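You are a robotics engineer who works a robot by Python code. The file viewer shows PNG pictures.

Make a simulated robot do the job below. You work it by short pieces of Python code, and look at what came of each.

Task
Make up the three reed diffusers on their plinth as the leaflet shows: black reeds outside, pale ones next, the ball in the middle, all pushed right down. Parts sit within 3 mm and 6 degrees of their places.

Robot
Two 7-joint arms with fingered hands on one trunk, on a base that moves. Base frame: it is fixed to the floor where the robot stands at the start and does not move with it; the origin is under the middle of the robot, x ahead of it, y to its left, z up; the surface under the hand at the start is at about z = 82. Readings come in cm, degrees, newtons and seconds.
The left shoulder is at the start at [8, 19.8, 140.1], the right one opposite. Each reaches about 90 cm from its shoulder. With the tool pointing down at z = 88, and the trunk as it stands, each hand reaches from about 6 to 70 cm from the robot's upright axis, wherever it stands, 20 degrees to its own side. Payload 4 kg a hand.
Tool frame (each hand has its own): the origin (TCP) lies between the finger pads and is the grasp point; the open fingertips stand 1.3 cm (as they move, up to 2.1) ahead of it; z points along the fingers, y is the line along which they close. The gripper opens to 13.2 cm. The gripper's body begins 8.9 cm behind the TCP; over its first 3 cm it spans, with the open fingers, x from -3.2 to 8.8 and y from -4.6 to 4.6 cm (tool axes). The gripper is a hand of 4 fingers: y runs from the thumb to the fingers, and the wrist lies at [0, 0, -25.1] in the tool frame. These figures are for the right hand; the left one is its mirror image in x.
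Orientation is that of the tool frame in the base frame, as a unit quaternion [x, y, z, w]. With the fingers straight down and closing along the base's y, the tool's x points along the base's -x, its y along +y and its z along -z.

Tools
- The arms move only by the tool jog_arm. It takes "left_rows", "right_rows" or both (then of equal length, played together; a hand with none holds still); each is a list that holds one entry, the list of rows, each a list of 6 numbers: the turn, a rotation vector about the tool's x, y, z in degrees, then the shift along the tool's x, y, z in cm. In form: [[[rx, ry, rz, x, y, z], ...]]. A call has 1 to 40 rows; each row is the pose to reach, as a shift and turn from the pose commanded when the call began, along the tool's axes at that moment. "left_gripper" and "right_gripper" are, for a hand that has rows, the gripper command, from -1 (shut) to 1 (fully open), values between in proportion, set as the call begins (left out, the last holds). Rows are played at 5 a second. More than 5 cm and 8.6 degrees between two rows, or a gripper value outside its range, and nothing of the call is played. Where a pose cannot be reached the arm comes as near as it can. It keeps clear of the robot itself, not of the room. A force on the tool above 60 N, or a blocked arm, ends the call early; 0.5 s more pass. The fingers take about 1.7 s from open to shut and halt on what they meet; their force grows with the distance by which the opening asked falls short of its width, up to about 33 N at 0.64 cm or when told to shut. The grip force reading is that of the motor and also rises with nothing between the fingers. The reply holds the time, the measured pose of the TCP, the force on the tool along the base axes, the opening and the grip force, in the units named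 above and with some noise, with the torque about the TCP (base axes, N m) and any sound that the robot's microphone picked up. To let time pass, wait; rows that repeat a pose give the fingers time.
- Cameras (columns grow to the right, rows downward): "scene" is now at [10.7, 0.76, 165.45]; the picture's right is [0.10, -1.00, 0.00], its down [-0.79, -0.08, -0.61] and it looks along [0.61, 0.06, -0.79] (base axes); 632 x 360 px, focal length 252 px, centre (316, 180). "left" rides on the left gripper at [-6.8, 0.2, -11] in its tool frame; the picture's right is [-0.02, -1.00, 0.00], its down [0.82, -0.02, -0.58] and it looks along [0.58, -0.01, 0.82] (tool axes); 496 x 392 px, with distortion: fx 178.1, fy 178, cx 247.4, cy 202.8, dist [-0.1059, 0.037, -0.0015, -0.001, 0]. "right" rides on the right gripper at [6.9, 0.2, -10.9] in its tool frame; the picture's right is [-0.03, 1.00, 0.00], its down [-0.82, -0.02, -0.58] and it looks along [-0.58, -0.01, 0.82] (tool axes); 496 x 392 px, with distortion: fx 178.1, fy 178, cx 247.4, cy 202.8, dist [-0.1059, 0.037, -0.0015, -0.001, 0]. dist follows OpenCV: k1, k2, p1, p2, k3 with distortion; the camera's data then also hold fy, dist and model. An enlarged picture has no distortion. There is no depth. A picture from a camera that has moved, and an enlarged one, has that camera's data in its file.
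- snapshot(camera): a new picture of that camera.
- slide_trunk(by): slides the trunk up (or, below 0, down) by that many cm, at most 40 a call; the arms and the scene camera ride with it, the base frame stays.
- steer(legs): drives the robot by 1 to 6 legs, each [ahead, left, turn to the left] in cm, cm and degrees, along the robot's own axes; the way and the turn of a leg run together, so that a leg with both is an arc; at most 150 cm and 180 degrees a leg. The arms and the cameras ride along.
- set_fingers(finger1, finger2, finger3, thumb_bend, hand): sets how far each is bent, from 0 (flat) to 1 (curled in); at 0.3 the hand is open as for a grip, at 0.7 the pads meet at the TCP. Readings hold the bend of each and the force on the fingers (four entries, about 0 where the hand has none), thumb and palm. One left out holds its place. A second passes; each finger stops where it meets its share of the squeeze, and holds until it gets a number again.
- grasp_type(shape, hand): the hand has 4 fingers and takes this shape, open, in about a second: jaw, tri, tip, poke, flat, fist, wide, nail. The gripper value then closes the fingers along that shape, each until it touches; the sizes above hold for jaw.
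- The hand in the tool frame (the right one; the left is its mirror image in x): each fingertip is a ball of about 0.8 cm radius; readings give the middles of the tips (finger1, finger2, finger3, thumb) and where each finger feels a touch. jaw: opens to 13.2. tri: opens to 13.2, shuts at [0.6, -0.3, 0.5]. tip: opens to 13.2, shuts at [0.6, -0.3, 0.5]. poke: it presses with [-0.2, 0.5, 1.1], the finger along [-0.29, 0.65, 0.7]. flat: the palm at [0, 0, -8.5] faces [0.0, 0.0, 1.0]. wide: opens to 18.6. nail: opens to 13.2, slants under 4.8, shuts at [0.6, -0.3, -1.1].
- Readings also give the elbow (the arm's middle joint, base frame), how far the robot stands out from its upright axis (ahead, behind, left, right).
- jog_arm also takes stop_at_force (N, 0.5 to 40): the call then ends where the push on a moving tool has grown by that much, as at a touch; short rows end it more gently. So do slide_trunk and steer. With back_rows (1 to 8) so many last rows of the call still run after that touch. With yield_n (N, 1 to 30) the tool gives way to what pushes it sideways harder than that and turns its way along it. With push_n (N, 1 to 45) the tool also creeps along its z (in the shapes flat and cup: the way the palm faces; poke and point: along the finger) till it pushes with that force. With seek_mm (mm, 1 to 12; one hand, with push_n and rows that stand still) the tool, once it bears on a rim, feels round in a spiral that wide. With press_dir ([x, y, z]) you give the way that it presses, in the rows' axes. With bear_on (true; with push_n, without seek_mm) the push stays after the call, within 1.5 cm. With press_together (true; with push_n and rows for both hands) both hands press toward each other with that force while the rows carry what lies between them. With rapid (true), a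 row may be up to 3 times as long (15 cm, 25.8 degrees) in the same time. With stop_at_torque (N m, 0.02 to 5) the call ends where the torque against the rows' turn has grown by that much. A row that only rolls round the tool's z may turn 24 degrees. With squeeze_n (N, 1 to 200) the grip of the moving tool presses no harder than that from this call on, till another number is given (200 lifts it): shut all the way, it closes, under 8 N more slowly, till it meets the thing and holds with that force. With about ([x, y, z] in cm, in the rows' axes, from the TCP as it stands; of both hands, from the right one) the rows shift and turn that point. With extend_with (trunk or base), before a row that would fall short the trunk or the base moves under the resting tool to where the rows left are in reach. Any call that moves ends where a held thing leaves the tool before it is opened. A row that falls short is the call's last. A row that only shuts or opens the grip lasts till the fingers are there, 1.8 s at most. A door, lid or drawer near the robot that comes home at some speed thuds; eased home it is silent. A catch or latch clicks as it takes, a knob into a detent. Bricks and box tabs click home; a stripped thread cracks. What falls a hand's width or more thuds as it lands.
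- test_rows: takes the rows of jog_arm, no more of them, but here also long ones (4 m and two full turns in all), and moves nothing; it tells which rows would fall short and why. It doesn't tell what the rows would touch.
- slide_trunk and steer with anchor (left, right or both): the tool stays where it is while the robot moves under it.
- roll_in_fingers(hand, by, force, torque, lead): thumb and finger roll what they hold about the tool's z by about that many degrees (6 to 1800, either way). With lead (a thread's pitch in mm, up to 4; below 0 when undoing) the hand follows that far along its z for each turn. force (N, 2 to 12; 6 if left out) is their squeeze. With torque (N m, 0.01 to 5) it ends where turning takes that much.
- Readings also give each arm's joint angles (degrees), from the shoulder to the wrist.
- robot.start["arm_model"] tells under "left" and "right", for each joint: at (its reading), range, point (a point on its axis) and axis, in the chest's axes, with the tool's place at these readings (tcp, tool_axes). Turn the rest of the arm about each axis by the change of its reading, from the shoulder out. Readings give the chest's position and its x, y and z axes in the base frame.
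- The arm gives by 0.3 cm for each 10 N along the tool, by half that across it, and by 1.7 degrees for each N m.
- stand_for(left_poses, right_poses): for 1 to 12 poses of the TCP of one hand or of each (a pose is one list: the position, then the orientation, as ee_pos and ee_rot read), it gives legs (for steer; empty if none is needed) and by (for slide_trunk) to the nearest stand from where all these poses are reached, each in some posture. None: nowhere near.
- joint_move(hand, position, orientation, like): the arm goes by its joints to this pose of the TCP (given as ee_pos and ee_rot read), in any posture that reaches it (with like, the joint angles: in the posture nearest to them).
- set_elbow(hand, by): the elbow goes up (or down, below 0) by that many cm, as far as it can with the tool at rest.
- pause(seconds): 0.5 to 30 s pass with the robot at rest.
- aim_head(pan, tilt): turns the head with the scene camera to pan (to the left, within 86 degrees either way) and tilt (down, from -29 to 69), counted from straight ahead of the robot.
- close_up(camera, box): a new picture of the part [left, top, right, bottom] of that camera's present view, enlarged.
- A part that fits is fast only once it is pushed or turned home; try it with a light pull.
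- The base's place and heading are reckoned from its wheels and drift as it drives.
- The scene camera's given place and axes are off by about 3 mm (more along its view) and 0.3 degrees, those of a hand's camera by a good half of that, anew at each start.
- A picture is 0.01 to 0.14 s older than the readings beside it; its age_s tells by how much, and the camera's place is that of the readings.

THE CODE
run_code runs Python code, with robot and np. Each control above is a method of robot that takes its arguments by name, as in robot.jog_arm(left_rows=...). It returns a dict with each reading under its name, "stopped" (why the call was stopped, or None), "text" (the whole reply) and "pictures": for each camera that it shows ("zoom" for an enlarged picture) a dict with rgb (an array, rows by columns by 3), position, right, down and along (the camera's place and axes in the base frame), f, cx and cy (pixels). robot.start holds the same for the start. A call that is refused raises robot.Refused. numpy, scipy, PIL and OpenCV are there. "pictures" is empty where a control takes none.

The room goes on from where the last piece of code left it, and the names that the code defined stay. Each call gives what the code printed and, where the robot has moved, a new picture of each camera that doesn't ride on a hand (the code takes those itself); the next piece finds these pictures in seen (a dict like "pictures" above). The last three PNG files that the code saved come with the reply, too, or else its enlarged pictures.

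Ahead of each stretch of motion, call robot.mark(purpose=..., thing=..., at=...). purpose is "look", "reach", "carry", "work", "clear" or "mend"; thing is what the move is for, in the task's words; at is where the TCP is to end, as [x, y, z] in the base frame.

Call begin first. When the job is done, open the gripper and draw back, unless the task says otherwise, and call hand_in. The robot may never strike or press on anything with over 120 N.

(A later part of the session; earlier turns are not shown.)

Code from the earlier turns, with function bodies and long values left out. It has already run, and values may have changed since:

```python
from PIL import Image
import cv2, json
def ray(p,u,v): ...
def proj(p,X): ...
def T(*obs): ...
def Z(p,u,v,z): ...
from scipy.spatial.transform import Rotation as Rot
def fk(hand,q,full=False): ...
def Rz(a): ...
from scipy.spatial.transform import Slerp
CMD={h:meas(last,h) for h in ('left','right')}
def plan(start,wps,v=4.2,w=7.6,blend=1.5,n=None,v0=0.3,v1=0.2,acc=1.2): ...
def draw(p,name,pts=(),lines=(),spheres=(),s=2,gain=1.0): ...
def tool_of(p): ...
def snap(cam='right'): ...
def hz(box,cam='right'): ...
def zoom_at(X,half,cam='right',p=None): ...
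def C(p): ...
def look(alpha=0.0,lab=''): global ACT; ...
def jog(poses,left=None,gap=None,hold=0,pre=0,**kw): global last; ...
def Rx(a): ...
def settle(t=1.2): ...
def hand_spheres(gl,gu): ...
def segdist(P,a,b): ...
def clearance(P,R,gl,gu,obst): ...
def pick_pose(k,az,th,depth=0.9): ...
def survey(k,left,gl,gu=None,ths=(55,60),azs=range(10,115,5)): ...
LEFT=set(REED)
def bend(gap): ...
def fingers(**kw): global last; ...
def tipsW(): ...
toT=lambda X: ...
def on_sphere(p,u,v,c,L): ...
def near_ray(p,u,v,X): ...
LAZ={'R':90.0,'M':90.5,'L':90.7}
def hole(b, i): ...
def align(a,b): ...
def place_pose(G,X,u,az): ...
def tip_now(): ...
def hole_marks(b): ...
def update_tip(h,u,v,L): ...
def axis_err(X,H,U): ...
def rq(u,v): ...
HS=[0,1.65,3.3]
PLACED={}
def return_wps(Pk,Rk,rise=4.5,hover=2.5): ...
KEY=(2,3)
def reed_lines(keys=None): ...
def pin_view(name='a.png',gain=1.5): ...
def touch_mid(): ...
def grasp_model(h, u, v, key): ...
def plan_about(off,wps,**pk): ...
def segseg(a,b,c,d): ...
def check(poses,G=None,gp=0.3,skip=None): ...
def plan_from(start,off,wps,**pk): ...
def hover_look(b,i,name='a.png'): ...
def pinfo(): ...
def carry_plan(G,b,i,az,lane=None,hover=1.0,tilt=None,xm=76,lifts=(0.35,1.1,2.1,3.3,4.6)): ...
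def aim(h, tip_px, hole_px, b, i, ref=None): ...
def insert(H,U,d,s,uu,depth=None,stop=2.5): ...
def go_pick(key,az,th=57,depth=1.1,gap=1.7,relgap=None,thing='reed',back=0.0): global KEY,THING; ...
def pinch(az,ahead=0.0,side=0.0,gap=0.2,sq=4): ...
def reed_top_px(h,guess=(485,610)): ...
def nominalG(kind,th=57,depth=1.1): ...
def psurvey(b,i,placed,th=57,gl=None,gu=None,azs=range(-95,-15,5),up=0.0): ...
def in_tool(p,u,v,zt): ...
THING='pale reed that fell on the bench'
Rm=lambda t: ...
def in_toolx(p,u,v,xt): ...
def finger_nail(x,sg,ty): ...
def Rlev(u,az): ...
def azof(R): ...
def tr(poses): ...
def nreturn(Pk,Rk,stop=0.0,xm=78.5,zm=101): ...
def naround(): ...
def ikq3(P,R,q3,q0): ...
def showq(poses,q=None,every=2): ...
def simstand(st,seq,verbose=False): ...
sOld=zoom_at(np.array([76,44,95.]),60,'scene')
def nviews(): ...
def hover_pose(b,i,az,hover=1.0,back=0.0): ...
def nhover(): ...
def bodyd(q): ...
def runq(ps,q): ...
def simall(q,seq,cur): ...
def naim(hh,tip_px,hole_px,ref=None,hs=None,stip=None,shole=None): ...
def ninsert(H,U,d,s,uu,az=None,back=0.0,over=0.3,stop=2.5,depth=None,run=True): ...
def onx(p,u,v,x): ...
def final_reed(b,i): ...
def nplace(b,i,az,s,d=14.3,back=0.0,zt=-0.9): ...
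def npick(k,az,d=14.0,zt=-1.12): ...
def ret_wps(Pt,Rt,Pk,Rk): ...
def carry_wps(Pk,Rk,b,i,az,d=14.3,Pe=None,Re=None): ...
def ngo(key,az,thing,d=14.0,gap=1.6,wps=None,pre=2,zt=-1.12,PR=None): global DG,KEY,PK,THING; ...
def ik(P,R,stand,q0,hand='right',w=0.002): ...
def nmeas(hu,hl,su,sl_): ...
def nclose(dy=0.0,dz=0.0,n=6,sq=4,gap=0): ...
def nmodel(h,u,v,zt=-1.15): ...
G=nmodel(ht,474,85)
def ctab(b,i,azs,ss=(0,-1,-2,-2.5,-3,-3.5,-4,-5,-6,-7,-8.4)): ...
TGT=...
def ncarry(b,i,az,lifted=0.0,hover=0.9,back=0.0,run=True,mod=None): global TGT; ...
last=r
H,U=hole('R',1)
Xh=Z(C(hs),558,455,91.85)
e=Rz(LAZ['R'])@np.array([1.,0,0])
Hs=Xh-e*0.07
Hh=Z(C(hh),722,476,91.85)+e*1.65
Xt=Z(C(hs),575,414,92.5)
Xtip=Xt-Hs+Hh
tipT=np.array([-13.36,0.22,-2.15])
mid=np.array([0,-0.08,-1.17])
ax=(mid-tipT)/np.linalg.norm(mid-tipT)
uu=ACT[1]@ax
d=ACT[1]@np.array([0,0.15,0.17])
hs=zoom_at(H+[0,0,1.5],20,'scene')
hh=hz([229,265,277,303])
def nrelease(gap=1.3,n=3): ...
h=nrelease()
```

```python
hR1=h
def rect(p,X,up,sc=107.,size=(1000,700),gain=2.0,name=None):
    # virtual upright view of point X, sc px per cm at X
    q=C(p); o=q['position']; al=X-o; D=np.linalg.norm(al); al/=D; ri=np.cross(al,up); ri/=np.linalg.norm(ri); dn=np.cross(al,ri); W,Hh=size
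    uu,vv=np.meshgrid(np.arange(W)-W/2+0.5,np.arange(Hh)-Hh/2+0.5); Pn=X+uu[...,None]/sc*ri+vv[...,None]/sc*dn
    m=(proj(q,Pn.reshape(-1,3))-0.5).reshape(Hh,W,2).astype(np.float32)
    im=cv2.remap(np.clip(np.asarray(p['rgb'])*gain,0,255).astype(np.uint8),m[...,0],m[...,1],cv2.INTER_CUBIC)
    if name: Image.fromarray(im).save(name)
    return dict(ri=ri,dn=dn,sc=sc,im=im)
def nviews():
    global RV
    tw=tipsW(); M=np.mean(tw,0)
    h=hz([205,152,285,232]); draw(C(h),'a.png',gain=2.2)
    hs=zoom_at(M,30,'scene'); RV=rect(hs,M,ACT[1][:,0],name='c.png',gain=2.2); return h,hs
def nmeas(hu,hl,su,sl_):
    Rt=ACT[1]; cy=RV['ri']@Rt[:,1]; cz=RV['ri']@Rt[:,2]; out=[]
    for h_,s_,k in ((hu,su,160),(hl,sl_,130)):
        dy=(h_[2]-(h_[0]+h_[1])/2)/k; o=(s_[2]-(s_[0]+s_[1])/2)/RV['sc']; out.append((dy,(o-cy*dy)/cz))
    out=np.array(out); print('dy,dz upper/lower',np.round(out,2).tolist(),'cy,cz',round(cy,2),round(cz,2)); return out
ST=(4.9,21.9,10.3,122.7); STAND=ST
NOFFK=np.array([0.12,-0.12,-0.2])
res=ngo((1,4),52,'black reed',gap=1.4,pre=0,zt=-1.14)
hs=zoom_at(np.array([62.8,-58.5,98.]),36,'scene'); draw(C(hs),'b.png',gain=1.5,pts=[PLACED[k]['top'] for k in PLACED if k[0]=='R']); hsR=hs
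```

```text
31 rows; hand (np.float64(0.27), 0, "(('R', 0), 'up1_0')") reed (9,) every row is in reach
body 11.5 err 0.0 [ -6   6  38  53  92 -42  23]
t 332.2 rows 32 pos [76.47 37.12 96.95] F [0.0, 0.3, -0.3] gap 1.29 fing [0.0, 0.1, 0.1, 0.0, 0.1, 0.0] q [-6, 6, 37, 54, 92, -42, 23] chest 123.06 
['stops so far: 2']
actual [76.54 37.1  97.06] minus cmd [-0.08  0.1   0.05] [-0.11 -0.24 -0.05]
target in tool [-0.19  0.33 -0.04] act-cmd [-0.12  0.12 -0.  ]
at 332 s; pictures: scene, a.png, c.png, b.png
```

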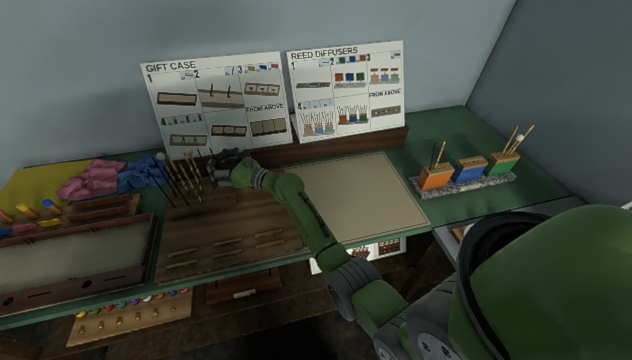

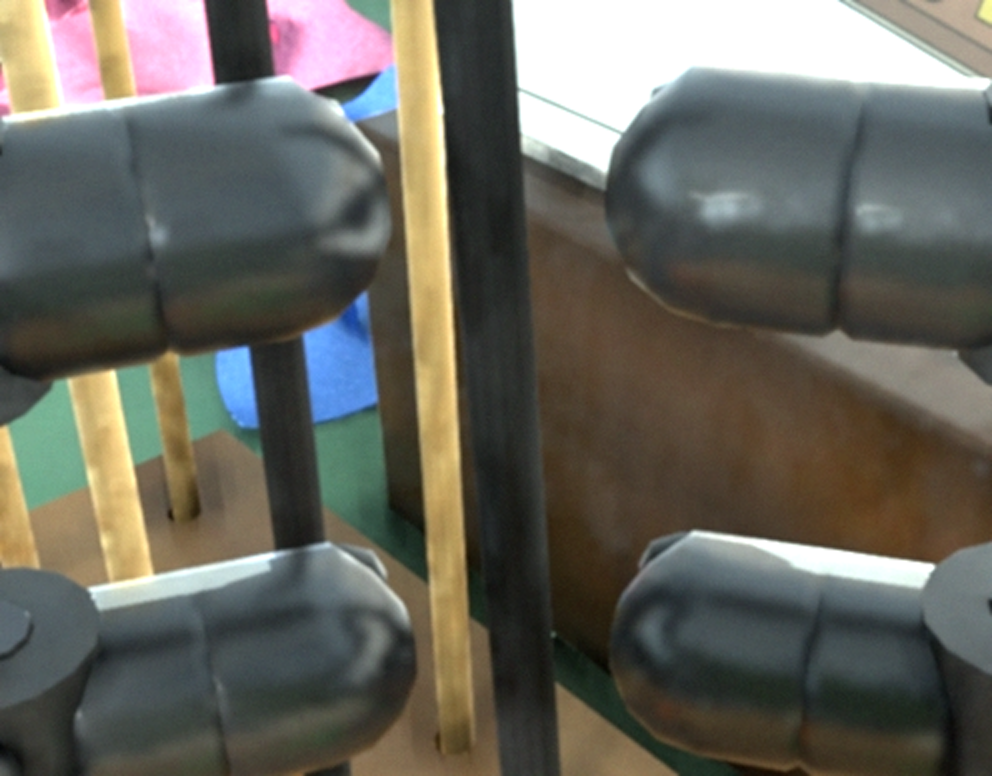

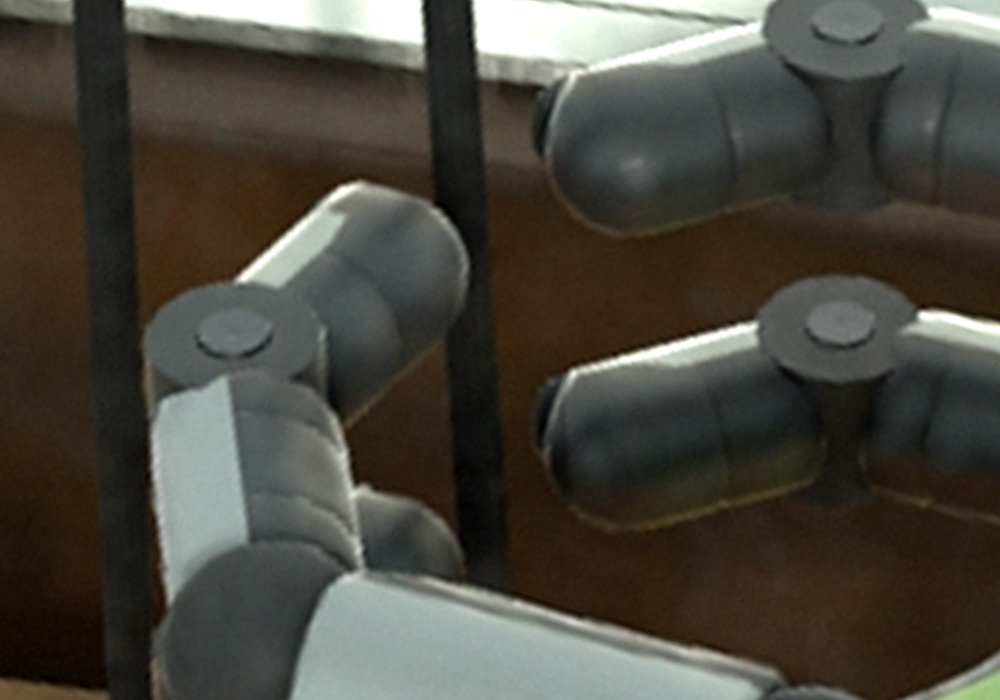

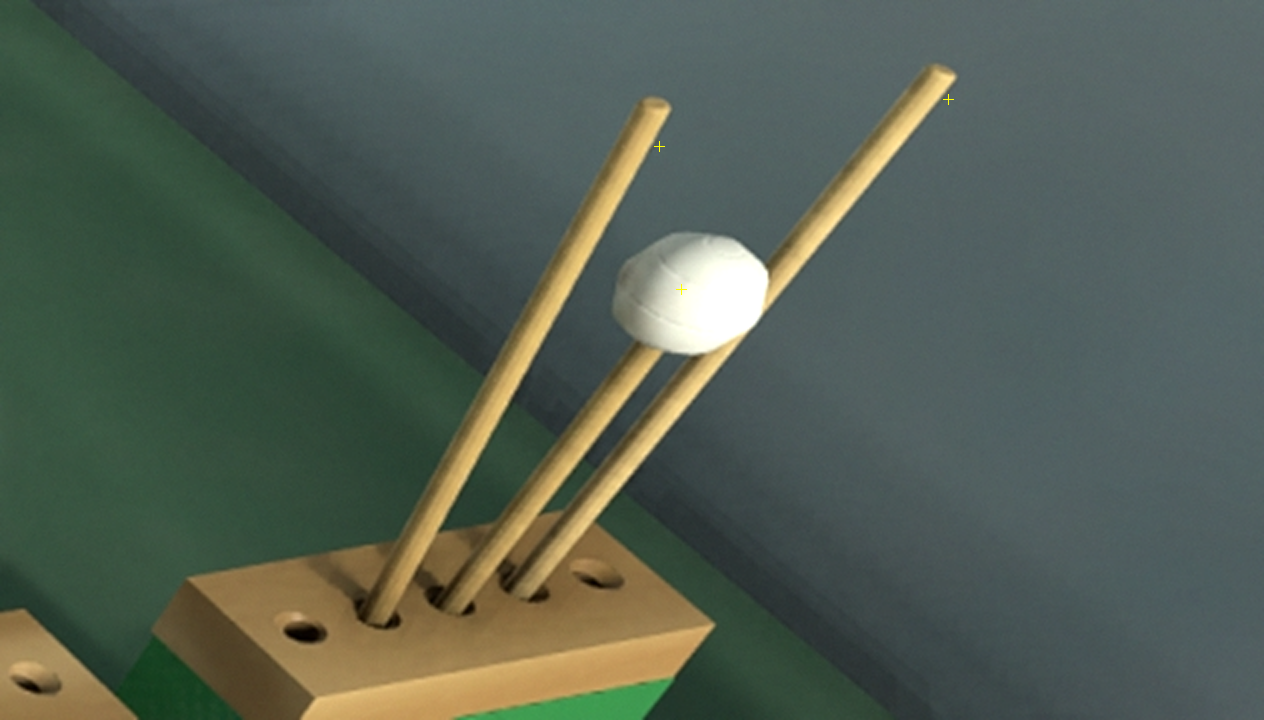

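```python
print('R+1 top',T((C(hR1),341,487),(C(hsR),653,104)),PLACED[('R',1)]['top'])
for u,v in ((301,627),(377,614),(451,601),(525,588),(597,574)): print(Z(C(hsR),u,v,91.85))
def nadjust(out,tz=0.08,k=1.0):
    Pt,Rt=CMD['right']; m=out.mean(0); sl=(out[0]-out[1])/3.6*k; u=np.array([1,sl[0],sl[1]]); u/=np.linalg.norm(u)
    Rl=align(np.array([1.,0,0]),u); X=np.array([0,m[0],-1.12+m[1]]); Pl=X-Rl@np.array([0,0,-1.12+tz])
    print('shift',np.round(Pl,2),'tilt',np.round(np.degrees(sl),1)); return Pt+Rt@Pl,Rt@Rl
out=nmeas((391,607,489.5),(416,611,522),(468,548,462),(466,546,481.5))
Pn,Rn=nadjust(out)
r=jog(plan(CMD['right'],[(Pn,Rn)],n=3)); settle(); look(0,'adj'); h,hs=nviews()
```

```text
R+1 top (array([ 63.94, -56.24, 103.17]), array([0.14, 0.14])) [ 62.8  -55.37 103.35]
[ 62.98 -55.26  91.85]
[ 62.96 -57.    91.85]
[ 62.95 -58.71  91.85]
[ 62.94 -60.44  91.85]
[ 62.96 -62.15  91.85]
dy,dz upper/lower [[-0.06, 0.61], [0.07, 0.45]] cy,cz 0.78 -0.62
shift [-0.05  0.    0.45] tilt [-2.   2.6]
t 333.2 rows 3 pos [76.78 37.48 97.  ] F [-0.5, 0.1, -0.4] gap 1.29 fing [0.1, 0.0, 0.0, 0.1, 0.0, 0.0] q [-7, 6, 40, 52, 86, -42, 27] chest 123.06 
['stops so far: 2']
actual [76.77 37.54 96.96] minus cmd [-0.13  0.19 -0.01] [-0.03  0.05 -0.09]
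at 333 s; pictures: scene, a.png, c.png
```

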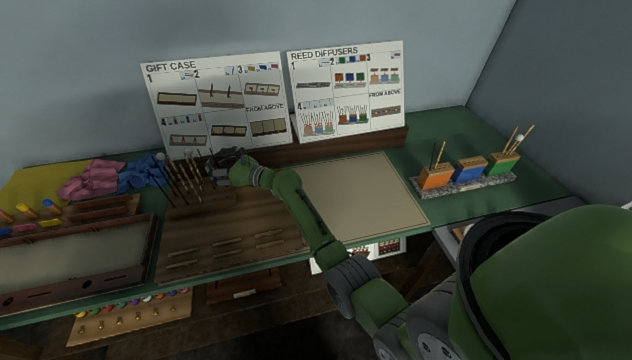

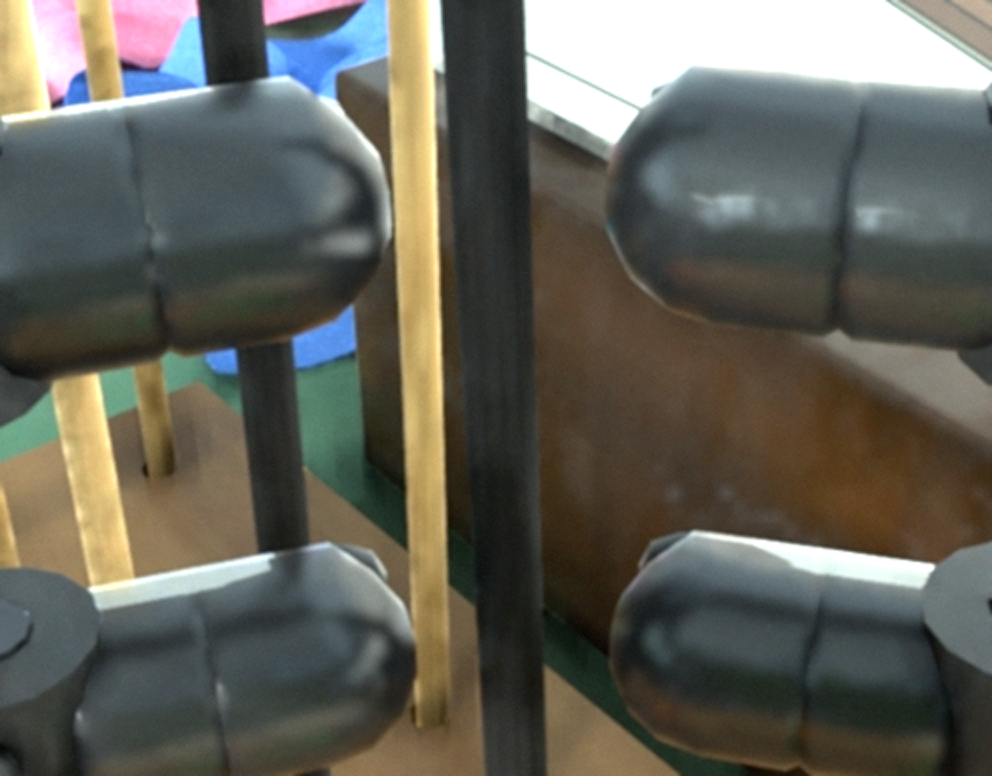

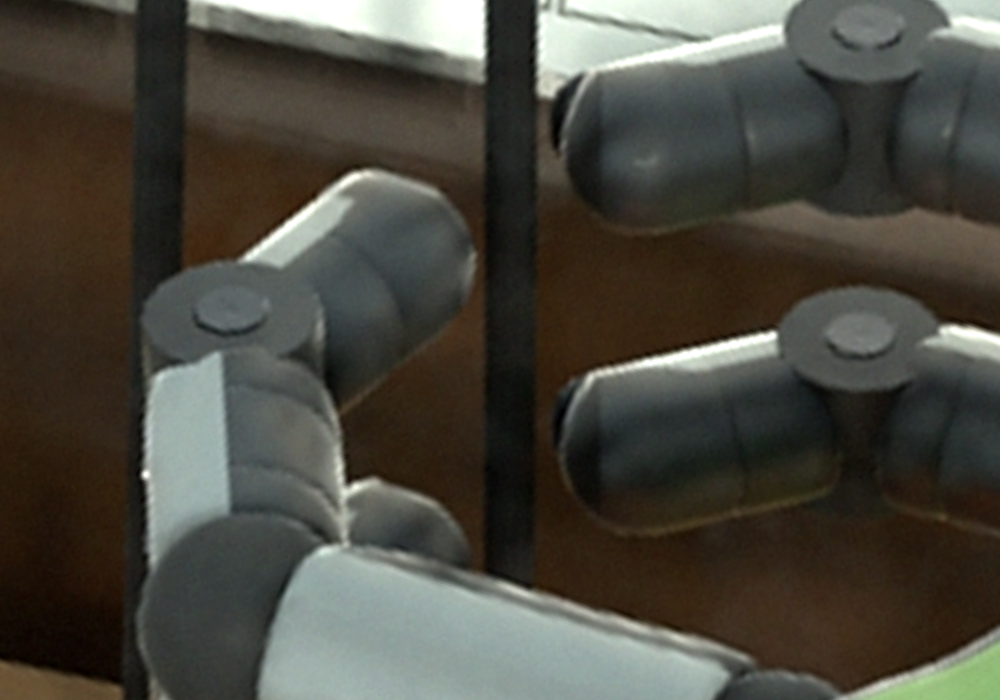

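```python
out=nmeas((391,607,493),(416,611,514),(475,564,511),(472,559,510))
ht=nclose(-0.02,0.0)
```

```text
dy,dz upper/lower [[-0.04, 0.08], [0.0, 0.09]] cy,cz 0.81 -0.58
t 335.0 rows 6 pos [76.78 37.49 97.02] F [-0.1, 0.4, 0.5] gap 0.31 fing [2.9, 2.9, 3.1, 0.0, 2.7, 0.0] q [-7, 6, 40, 52, 86, -42, 27] chest 123.06 
['stops so far: 2']
tips [1.77, 0.92, -1.14] [1.81, -0.92, -1.18] ff [2.9, 2.9, 3.1, 0.0, 2.7, 0.0] grip 3.1 gap 0.31 ['right_touch: [[1.81, 0.3, -1.04], [-1.69, 0.27, -0.96], [-1.81, -0.32, -1.01], [1.79, -0.25, -1.01]]']
actual [76.77 37.54 96.97] minus cmd [-0.12  0.18  0.01] [-0.01  0.01 -0.09]
at 335 s; pictures: scene, a.png, c.png, b.png
```

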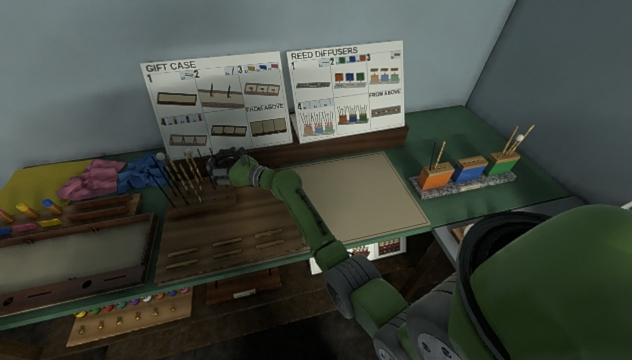

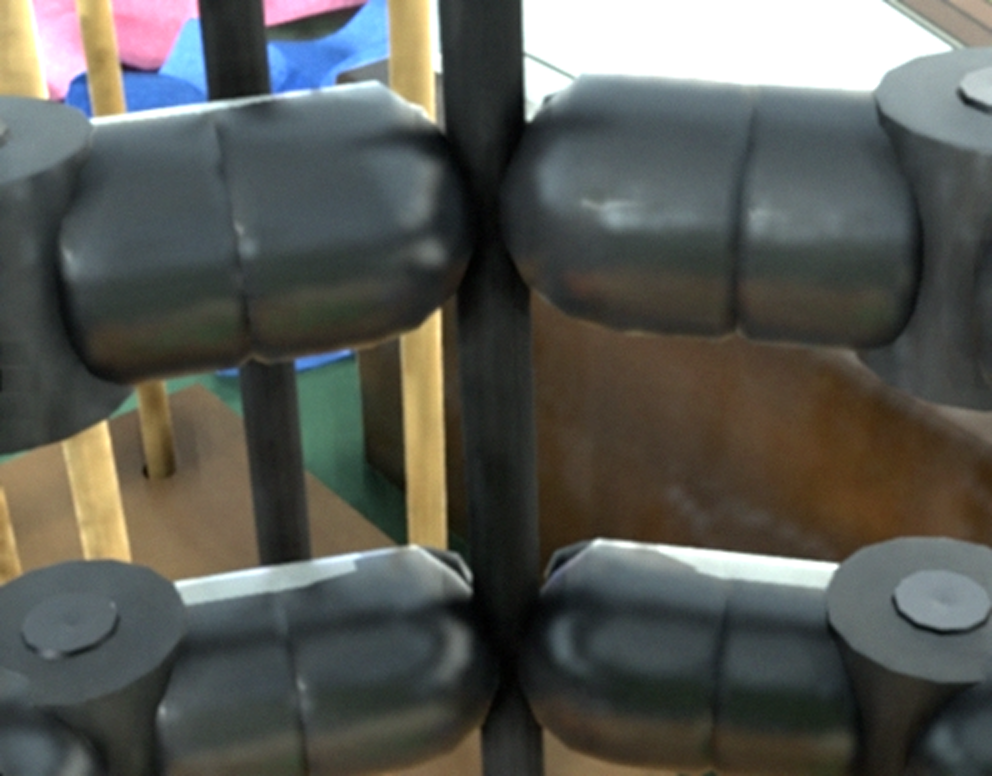

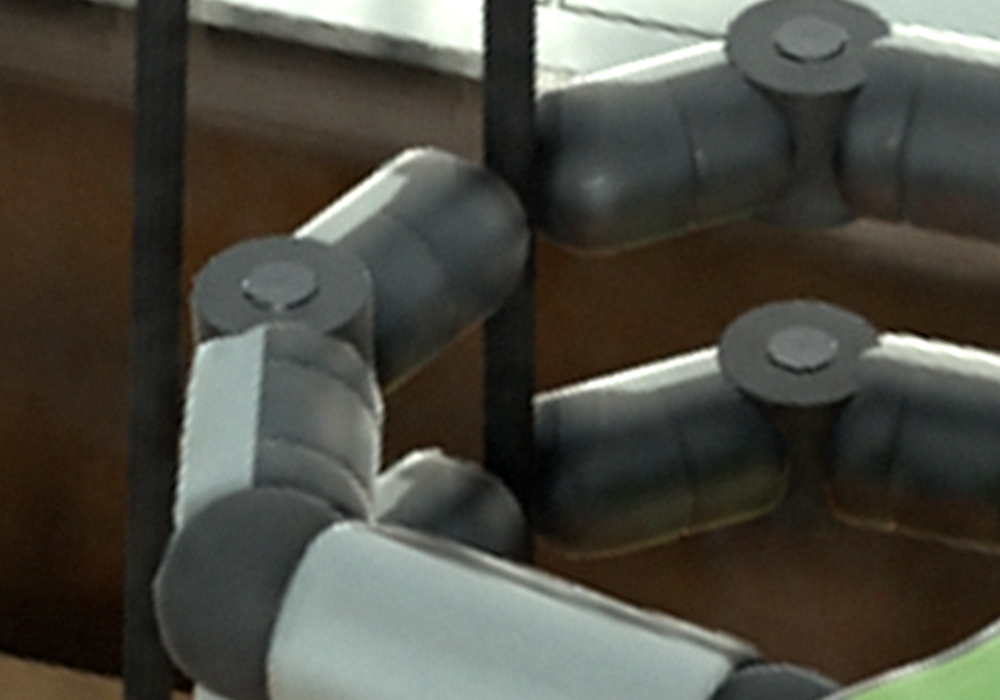

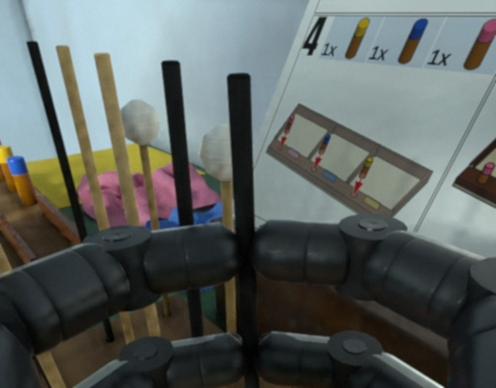

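```python
G=nmodel(ht,477,149,zt=-0.97)
def ncarry(b,i,az,lifted=0.0,hover=0.9,back=0.0,run=True,mod=None,sq=3):
    global TGT
    Pt,Rt=CMD['right']; Pk=Pt-Rt[:,0]*lifted; Pe,Re=hover_pose(b,i,az,hover,back); TGT=(b,i,az)
    w=carry_wps(Pk,Rt,b,i,az,Pe=Pe,Re=Re)
    if mod: w=mod(w)
    poses=plan(CMD['right'],w[:1],v=1.3,v0=0.3,v1=1.3,acc=0.6); poses+=plan(poses[-1],w[1:],blend=0.8,v=4.4,w=7.0,v0=1.3,acc=0.9)
    c=check(poses,G,0.3,KEY); Q,e,bd=runq(poses,np.array(last['right_joint angles'])); print('body',round(bd,1),'err',round(e,2),np.round(Q[-1]).astype(int))
    if not (c[0]>0.1 and c[1]>0.15 and c[2] and bd>7.8) or len(poses)>39 or not run: print('NOT RUN'); return poses
    LEFT.discard(KEY)
    robot.mark(purpose='carry',thing=THING,at=Pe.tolist())
    r=jog(poses,hold=1,squeeze_n=sq); pinfo()
    if r['stopped']: return None
    return nhover()
def nhover():
    b,i,az=TGT; settle(); look(0,'over'); H,U=hole(b,i)
    hh=hz([226,272,278,313]); draw(C(hh),'a.png',gain=1.4,pts=[tip_now(),H])
    ht=hz([205,70,285,232]); draw(C(ht),'b.png',gain=1.6,pts=[ACT[0]+ACT[1]@G['top']],s=1)
    hs=zoom_at(H+[0,0,1],20,'scene'); draw(C(hs),'c.png',gain=1.5,pts=[tip_now(),H])
    return hh,ht,hs
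ctab('R',2,(-30,-35,-40))
NOFFP=np.array([-0.2,0.1,0.0])
res=ncarry('R',2,-36,hover=0.8)
```

```text
top [ 5.73 -0.15 -0.97] tip [-14.27   0.    -0.97]
   -30 [1.07, 0.68, 0.61, 0.59, 0.56, 0.53, 0.5, 0.44, 0.38, 0.32, 0.24]
   -35 [1.21, 0.84, 0.77, 0.74, 0.71, 0.67, 0.64, 0.58, 0.52, 0.46, 0.36]
   -40 [1.33, 0.98, 0.91, 0.87, 0.84, 0.81, 0.78, 0.71, 0.63, 0.56, 0.47]
32 rows; hand (np.float64(1.33), 23, "(('L', 1), 'palm')") reed (np.float64(1.12), 31, "('R', 1)") every row is in reach
body 14.0 err 0.0 [ 67  15  37  54  76 -25  21]
t 342.8 rows 33 pos [ 63.58 -52.61 106.93] F [-0.8, 0.3, -0.1] gap 0.22 fing [1.0, 2.3, 2.2, 0.0, 1.2, 0.0] q [67, 14, 36, 55, 76, -26, 21] chest 122.95 
['stops so far: 2']
tips [1.78, 0.7, -1.24] [1.79, -0.87, -1.2] ff [1.0, 2.3, 2.2, 0.0, 1.2, 0.0] grip 3.4 gap 0.22 ['right_touch: [[1.9, 0.05, -0.64], [-1.88, 0.12, -0.97], [-1.79, -0.27, -0.96], [1.7, -0.33, -0.65]]']
actual [ 63.53 -52.67 106.83] minus cmd [-0.25  0.01  0.11] [-0.16 -0.19  0.05]
at 343 s; pictures: scene, a.png, b.png, c.png
```

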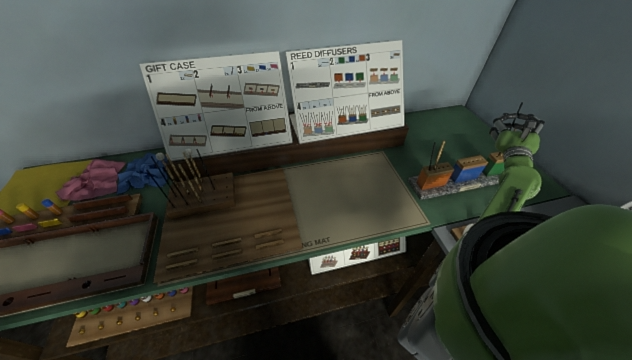

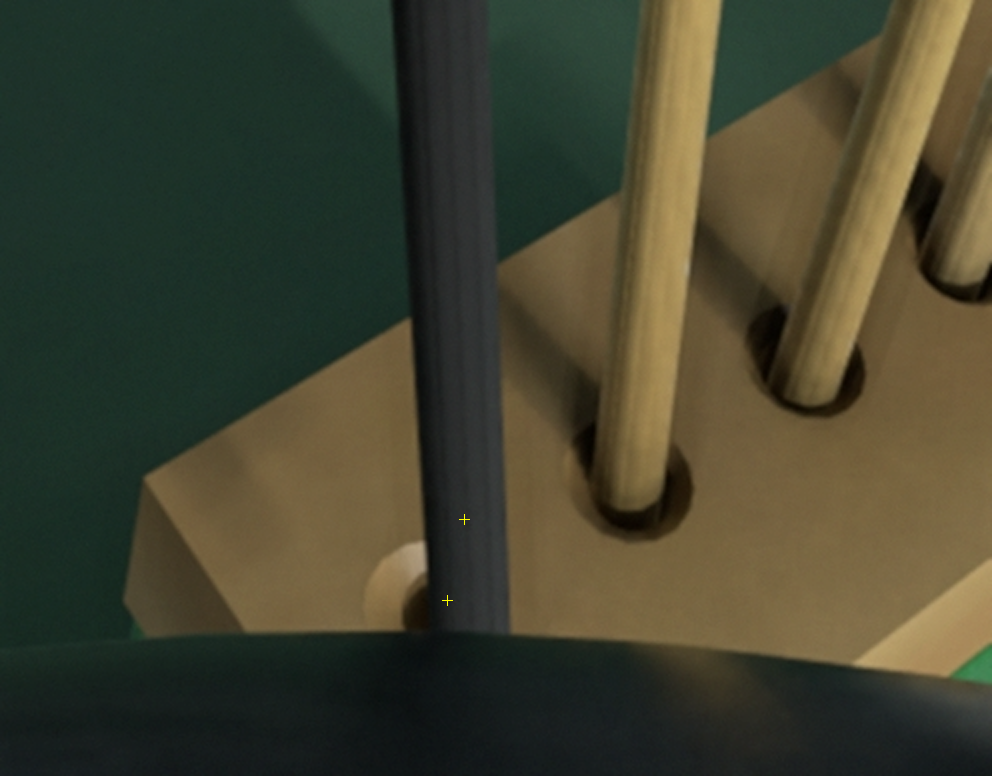

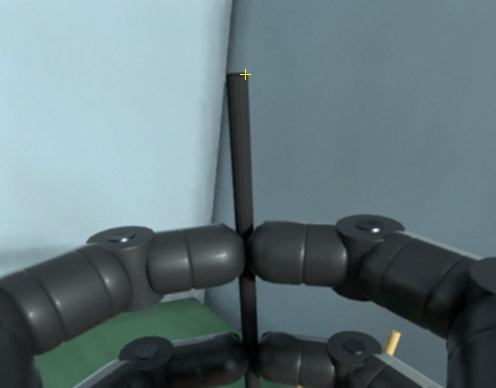

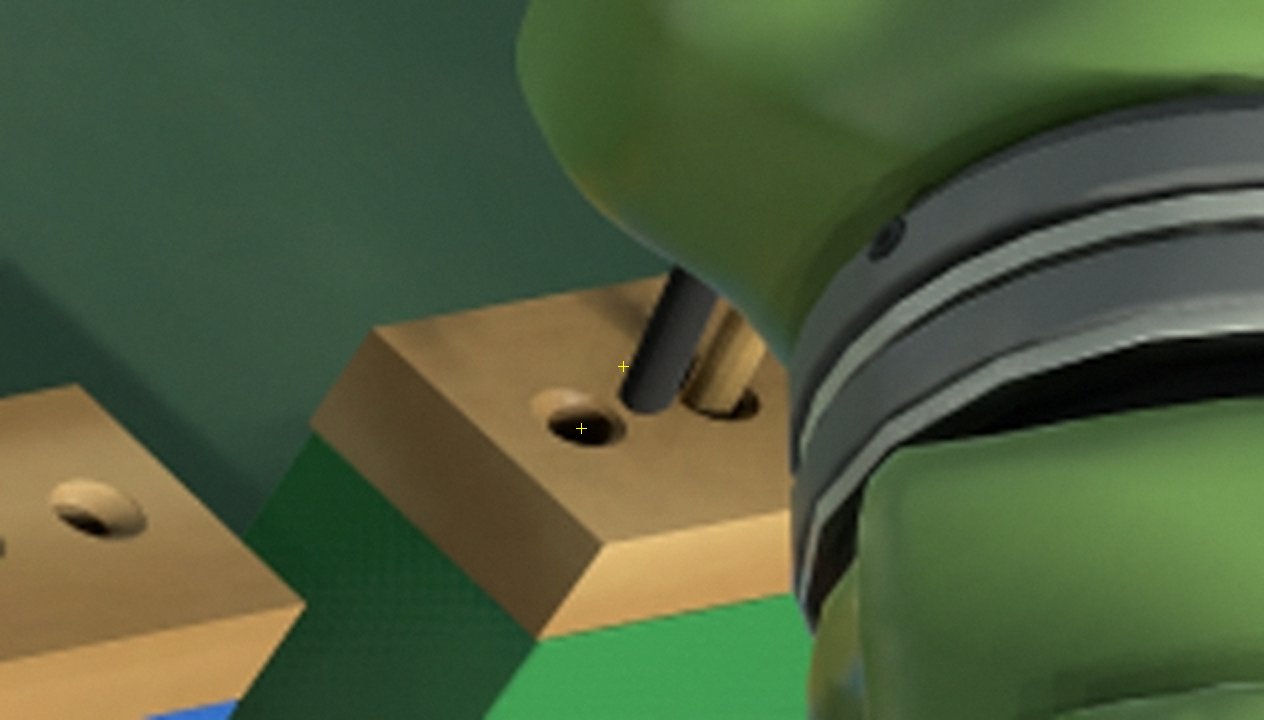

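```python
hh,ht,hs=res
def saim(hh,hs,stip,shole,hhole,href,hcol=None,mid=None,sref=None):
    # stip/shole: scene pixels of tip and of hole sref; hhole: hand-camera pixel of hole href; hcol: (u,v) of a point on the reed's centre line low in the hand picture
    b,i,az=TGT; H0,U=hole(b,i); e=Rz(LAZ[b])@np.array([1.,0,0]); Pa,Ra=tool_of(hh); sref=i if sref is None else sref
    Hc=Z(C(hh),*hhole,91.85)-e*1.72*href; Sc=Z(C(hs),*shole,91.85)-e*1.72*sref; H=Hc+e*np.sign(i)*HS[abs(i)]
    o,d=ray(C(hs),stip[0]/2,stip[1]/2); o=Ra.T@(o+Hc-Sc-Pa); d=Ra.T@d; m=np.array([0,-0.1,G['mid'] if mid is None else mid]); L0=np.linalg.norm(G['tip']-np.array([0,G['tip'][1],G['mid']]))
    t=brentq(lambda t: np.linalg.norm(o+t*d-m)-L0,((m-o)@d)+0,((m-o)@d)+30) if False else None
    t=(G['tip'][0]-o[0])/d[0]; X=o+t*d; t=(-np.sqrt(L0**2-(X[2]-m[2])**2)-o[0])/d[0]; X=o+t*d; print('tip in tool by length',X,'lid',Hc,'scene-hand',Sc-Hc)
    if hcol is not None:
        oh,dh=ray(C(hh),hcol[0]/2,hcol[1]/2); oh=Ra.T@(oh-Pa); dh=Ra.T@dh; n=np.cross(dh,m-oh); t2=((oh-o)@n)/(d@n); X2=o+t2*d; print('tip in tool by two views',X2)
        X=0.6*X+0.4*X2
    ax=(m-X)/np.linalg.norm(m-X); G.update(tip=X,top=X+ax*G['L'],mid=m[2]); dd,s=axis_err(Pa+Ra@X,H,U); uu=Ra@ax
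    print('corr',dd,'tool',Ra.T@dd,'height',round(s,2),'angle off',np.degrees(np.cross(uu,U))); return H,U,dd,s,uu
A=saim(hh,hs,(643,399),(579,417),(630,479),1,hcol=(469,625),mid=-0.72)
print(Z(C(hh),432,606,91.85))
```

```text
tip in tool by length [-14.24   0.11  -1.67] lid [ 62.79 -58.48  91.85] scene-hand [ 0.17 -0.21  0.  ]
tip in tool by two views [-13.96   0.02  -1.96]
corr [ 0.7  -0.3   0.06] tool [-0.   -0.18  0.75] height 1.03 angle off [-1.86 -3.62  0.77]
[ 62.83 -55.04  91.85]
at 343 s; pictures: none, as the robot has not moved
```

```python
def nalign(H,U,d,s,uu,to=0.5):
    Pt,Rt=CMD['right']; T0=Pt+Rt@G['tip']; Rn=align(uu,U)@Rt; T1=T0+d-U*(s-to); sl=Slerp([0,1],Rot.from_matrix([Rt,Rn]))
    poses=[(T0+(T1-T0)*t-sl(t).as_matrix()@G['tip'],sl(t).as_matrix()) for t in (0.3,0.7,1.0)]
    robot.mark(purpose='work',thing=THING,at=poses[-1][0].tolist())
    r=jog(poses); pinfo(); return nhover()
hh,ht,hs=nalign(*A,to=0.55)
```

```text
t 343.9 rows 3 pos [ 63.37 -52.51 106.34] F [0.5, 0.0, -0.7] gap 0.22 fing [0.8, 2.5, 2.4, 0.0, 0.9, 0.0] q [67, 18, 25, 61, 91, -24, 7] chest 122.95 
['stops so far: 2']
tips [1.78, 0.7, -1.24] [1.79, -0.87, -1.2] ff [0.8, 2.5, 2.4, 0.0, 0.9, 0.0] grip 3.2 gap 0.22 ['right_touch: [[1.85, 0.1, -0.57], [-1.86, 0.27, -1.07], [-1.83, -0.29, -0.96], [1.83, -0.27, -0.59]]']
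actual [ 63.28 -52.39 106.38] minus cmd [-0.28  0.22  0.09] [-0.22 -0.27 -0.18]
at 344 s; pictures: scene, a.png, b.png, c.png
```

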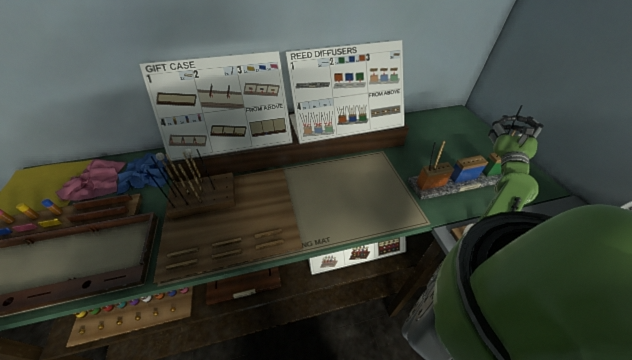

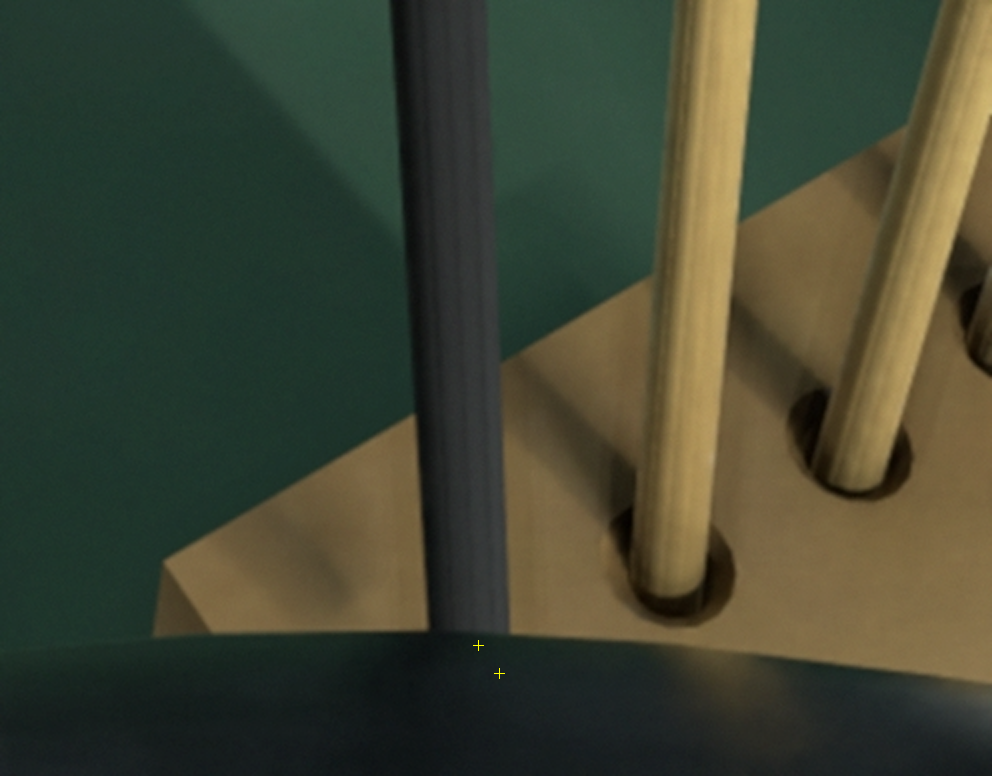

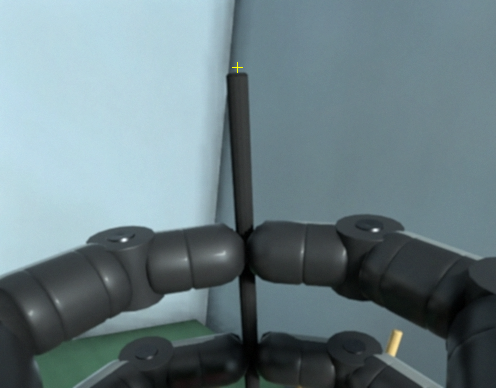

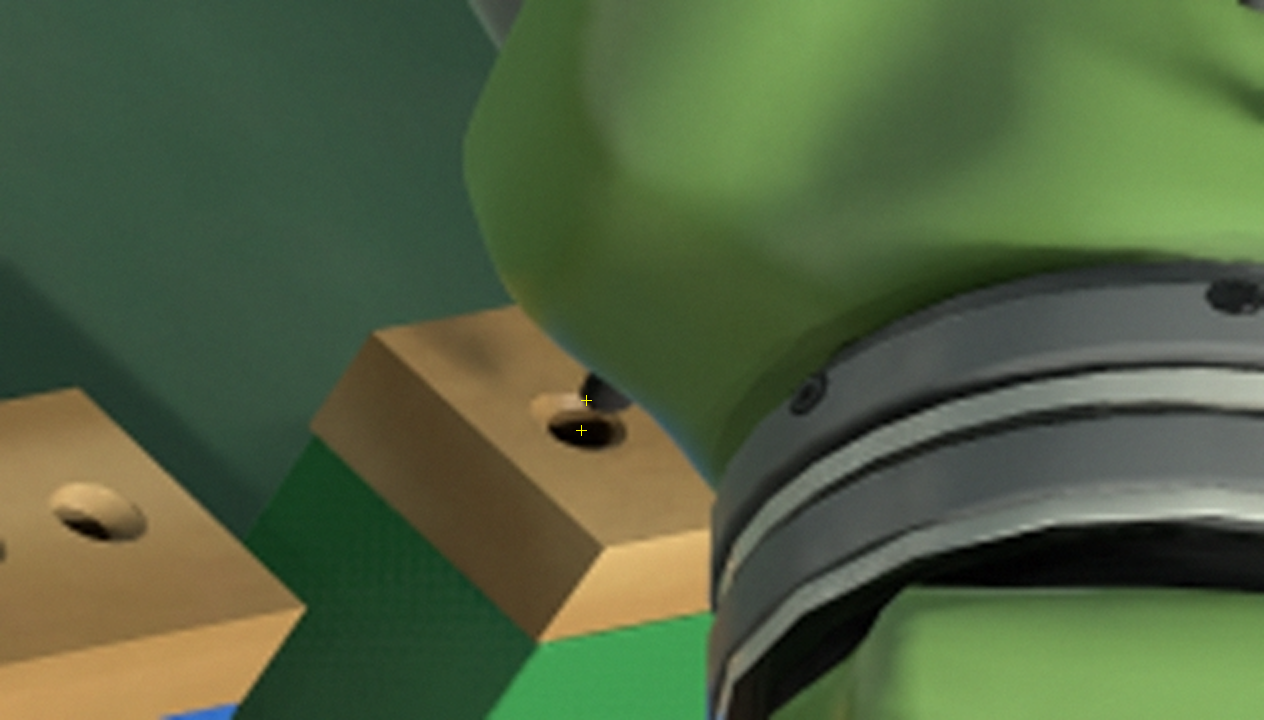

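```python
A=saim(hh,hs,(603,398),(579,420),(672,564),1,hcol=(469,625),mid=-0.70)
```

```text
tip in tool by length [-14.11   0.08  -1.99] lid [ 62.77 -58.33  91.85] scene-hand [ 0.18 -0.35  0.  ]
tip in tool by two views [-13.94   0.03  -2.15]
corr [ 0.21 -0.22  0.05] tool [-0.02  0.06  0.3 ] height 0.6 angle off [-0.7  -0.86  0.18]
at 344 s; pictures: none, as the robot has not moved
```

```python
ht=ninsert(*A,over=0.0)
```

```text
24 rows; hand (np.float64(0.23), 23, "(('R', 1), 'up1_0')") reed (9,) every row is in reach
body 22.7 err 0.0
t 349.4 rows 25 pos [ 63.26 -54.39  97.87] F [0.4, 0.3, 0.3] gap 0.18 fing [0.7, 2.5, 2.6, 0.0, 0.9, 0.0] q [68, 33, 0, 56, 132, -30, -33] chest 123.08 
['the right forearm leant on something, up to 11 N', 'stops so far: 2']
actual [ 63.24 -54.49  97.86] minus cmd [-0.31  0.07  0.47] [-0.16 -0.27  0.24]
tip now [ 62.76 -56.94  83.89] top [ 62.73 -52.8  103.45] reading dz 0.01
tips [1.78, 0.7, -1.24] [1.85, -0.91, -1.14] ff [0.7, 2.5, 2.6, 0.0, 0.9, 0.0] grip 2.6 gap 0.18 ['right_touch: [[2.08, 0.14, -0.52], [-1.95, 0.18, -0.82], [-1.93, -0.25, -0.83], [1.63, -0.32, -0.6]]']
at 349 s; pictures: scene, b.png, a.png
```

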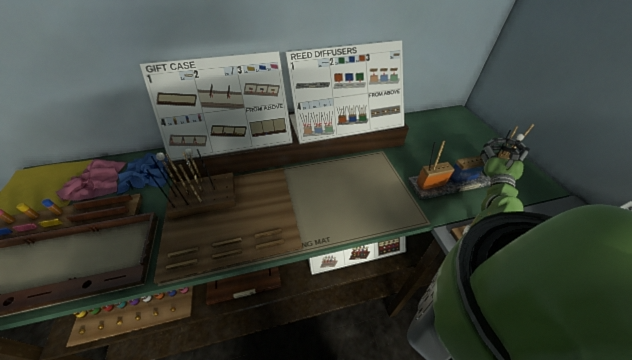

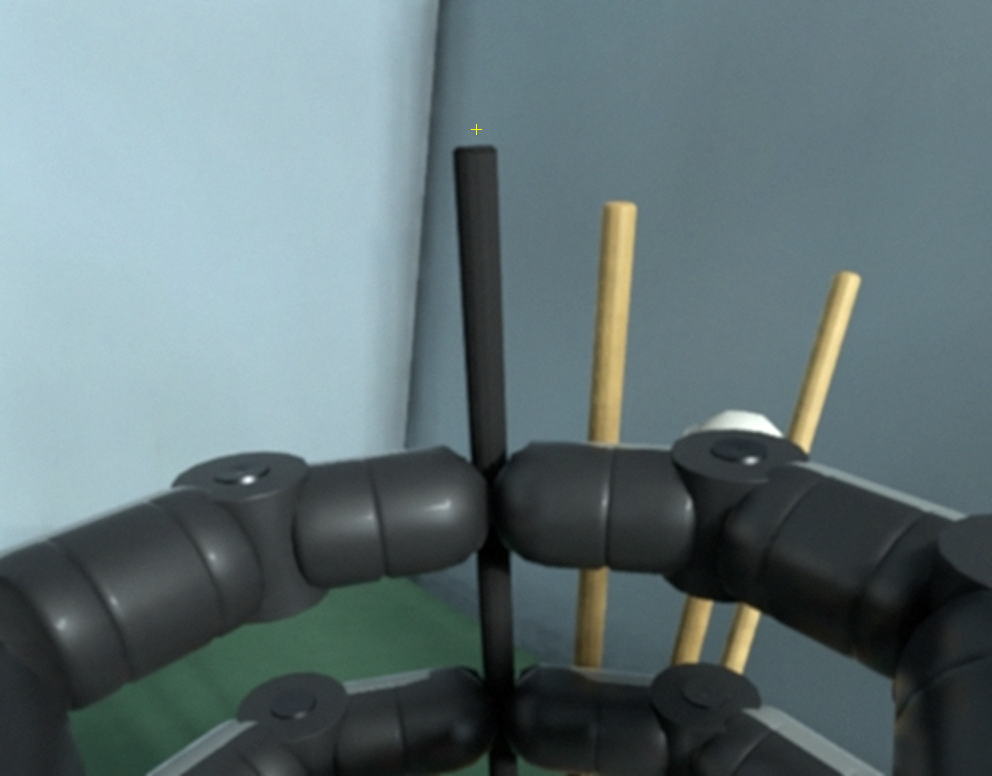

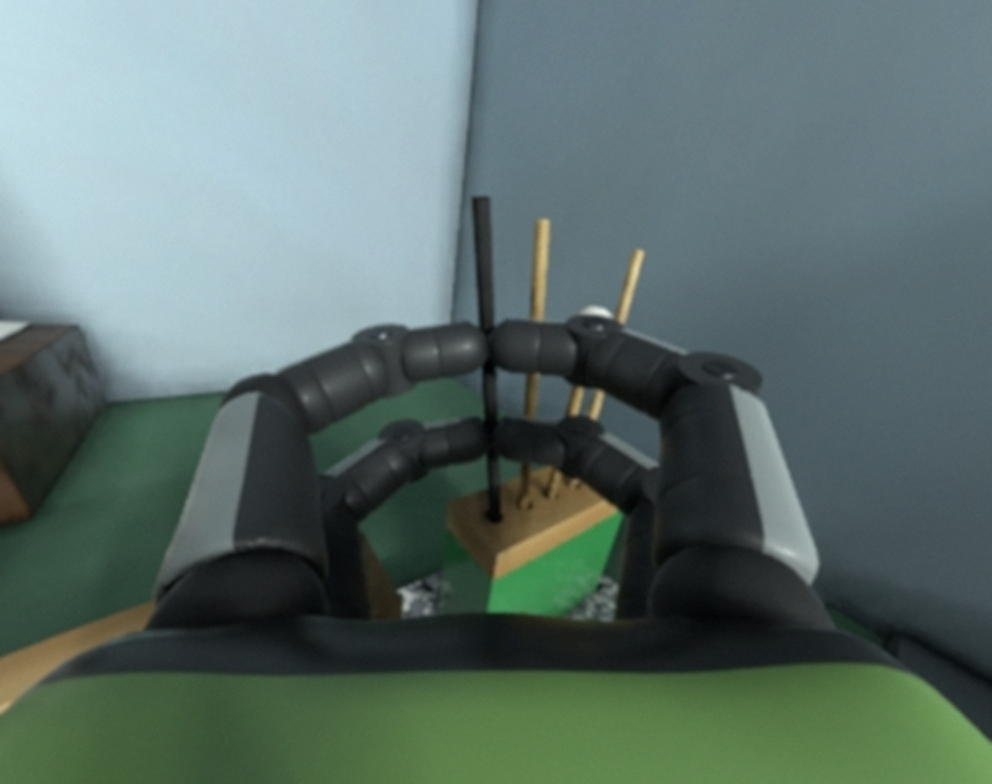

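```python
print('\n'.join(l_ for l_ in last['text'].split('\n') if not l_.startswith('left_')))
q=np.array(last['right_joint angles']); pts=fk('right',q,True)[2]; PW=np.array([Rz(ST[2])@p+np.array([ST[0],ST[1],123.08]) for p in pts]); print(np.round(PW,1))
s=hz([400,110,600,290],'scene'); draw(C(s),'a.png',gain=1.8,pts=list(PW[3:]))
l=snap('left'); draw(l,'b.png',gain=1.8)
draw(C(sOld),'c.png',s=1)
s0=robot.start['pictures']['scene']; draw(s0,'c.png',gain=1.6)
```

```text
time: 349.4
right_ee_pos: [63.26, -54.39, 97.87]
right_ee_rot: [0.606, -0.146, 0.722, 0.299]
right_wrist_force: [0.4, 0.3, 0.3]
right_ft_torque: [0.01, 0.01, -0.01]
right_finger_gap: 0.18
right_gripper_force: 2.6
right_shape: nail
right_bend: [0.75, 0.75, 0.74, 0.87]
right_finger forces: [0.7, 2.5, 2.6, 0.0, 0.9, 0.0]
right_fingertips: [[1.78, 0.7, -1.24], [-1.78, 0.67, -0.99], [-1.75, -0.91, -1.09], [1.85, -0.91, -1.14]]
right_touch: [[2.08, 0.14, -0.52], [-1.95, 0.18, -0.82], [-1.93, -0.25, -0.83], [1.63, -0.32, -0.6]]
right_joint angles: [68.4, 32.9, -0.2, 55.7, 131.6, -30.5, -32.8]
right_elbow: [27.26, -14.41, 96.9]
right joints allow a turn about the tool's z of: [220.0, -140.0]
the right forearm leant on something, up to 11 N
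trunk travel left (down, up): [-63.8, 20.2]
robot x, y, heading: [5.08, 22.15, 10.3]
stands out: [46.4, 27.5, 64.5, 88.0]
chest position: [4.74, 21.78, 123.08]
chest axes: [[0.9839, 0.1786, -0.0004], [-0.1786, 0.9839, 0.0], [0.0004, 0.0001, 1.0]]
head pan, tilt: [-24.0, 46.9]
stops so far: 2
[[ 16.1   3.8 133.1]
 [ 16.1   3.8 123.1]
 [ 20.9  -3.9 109. ]
 [ 27.4 -14.2  96.8]
 [ 32.5 -22.4  93. ]
 [ 43.4 -40.   92.4]
 [ 49.  -44.   93.9]]
at 349 s; pictures: a.png, b.png, c.png
```

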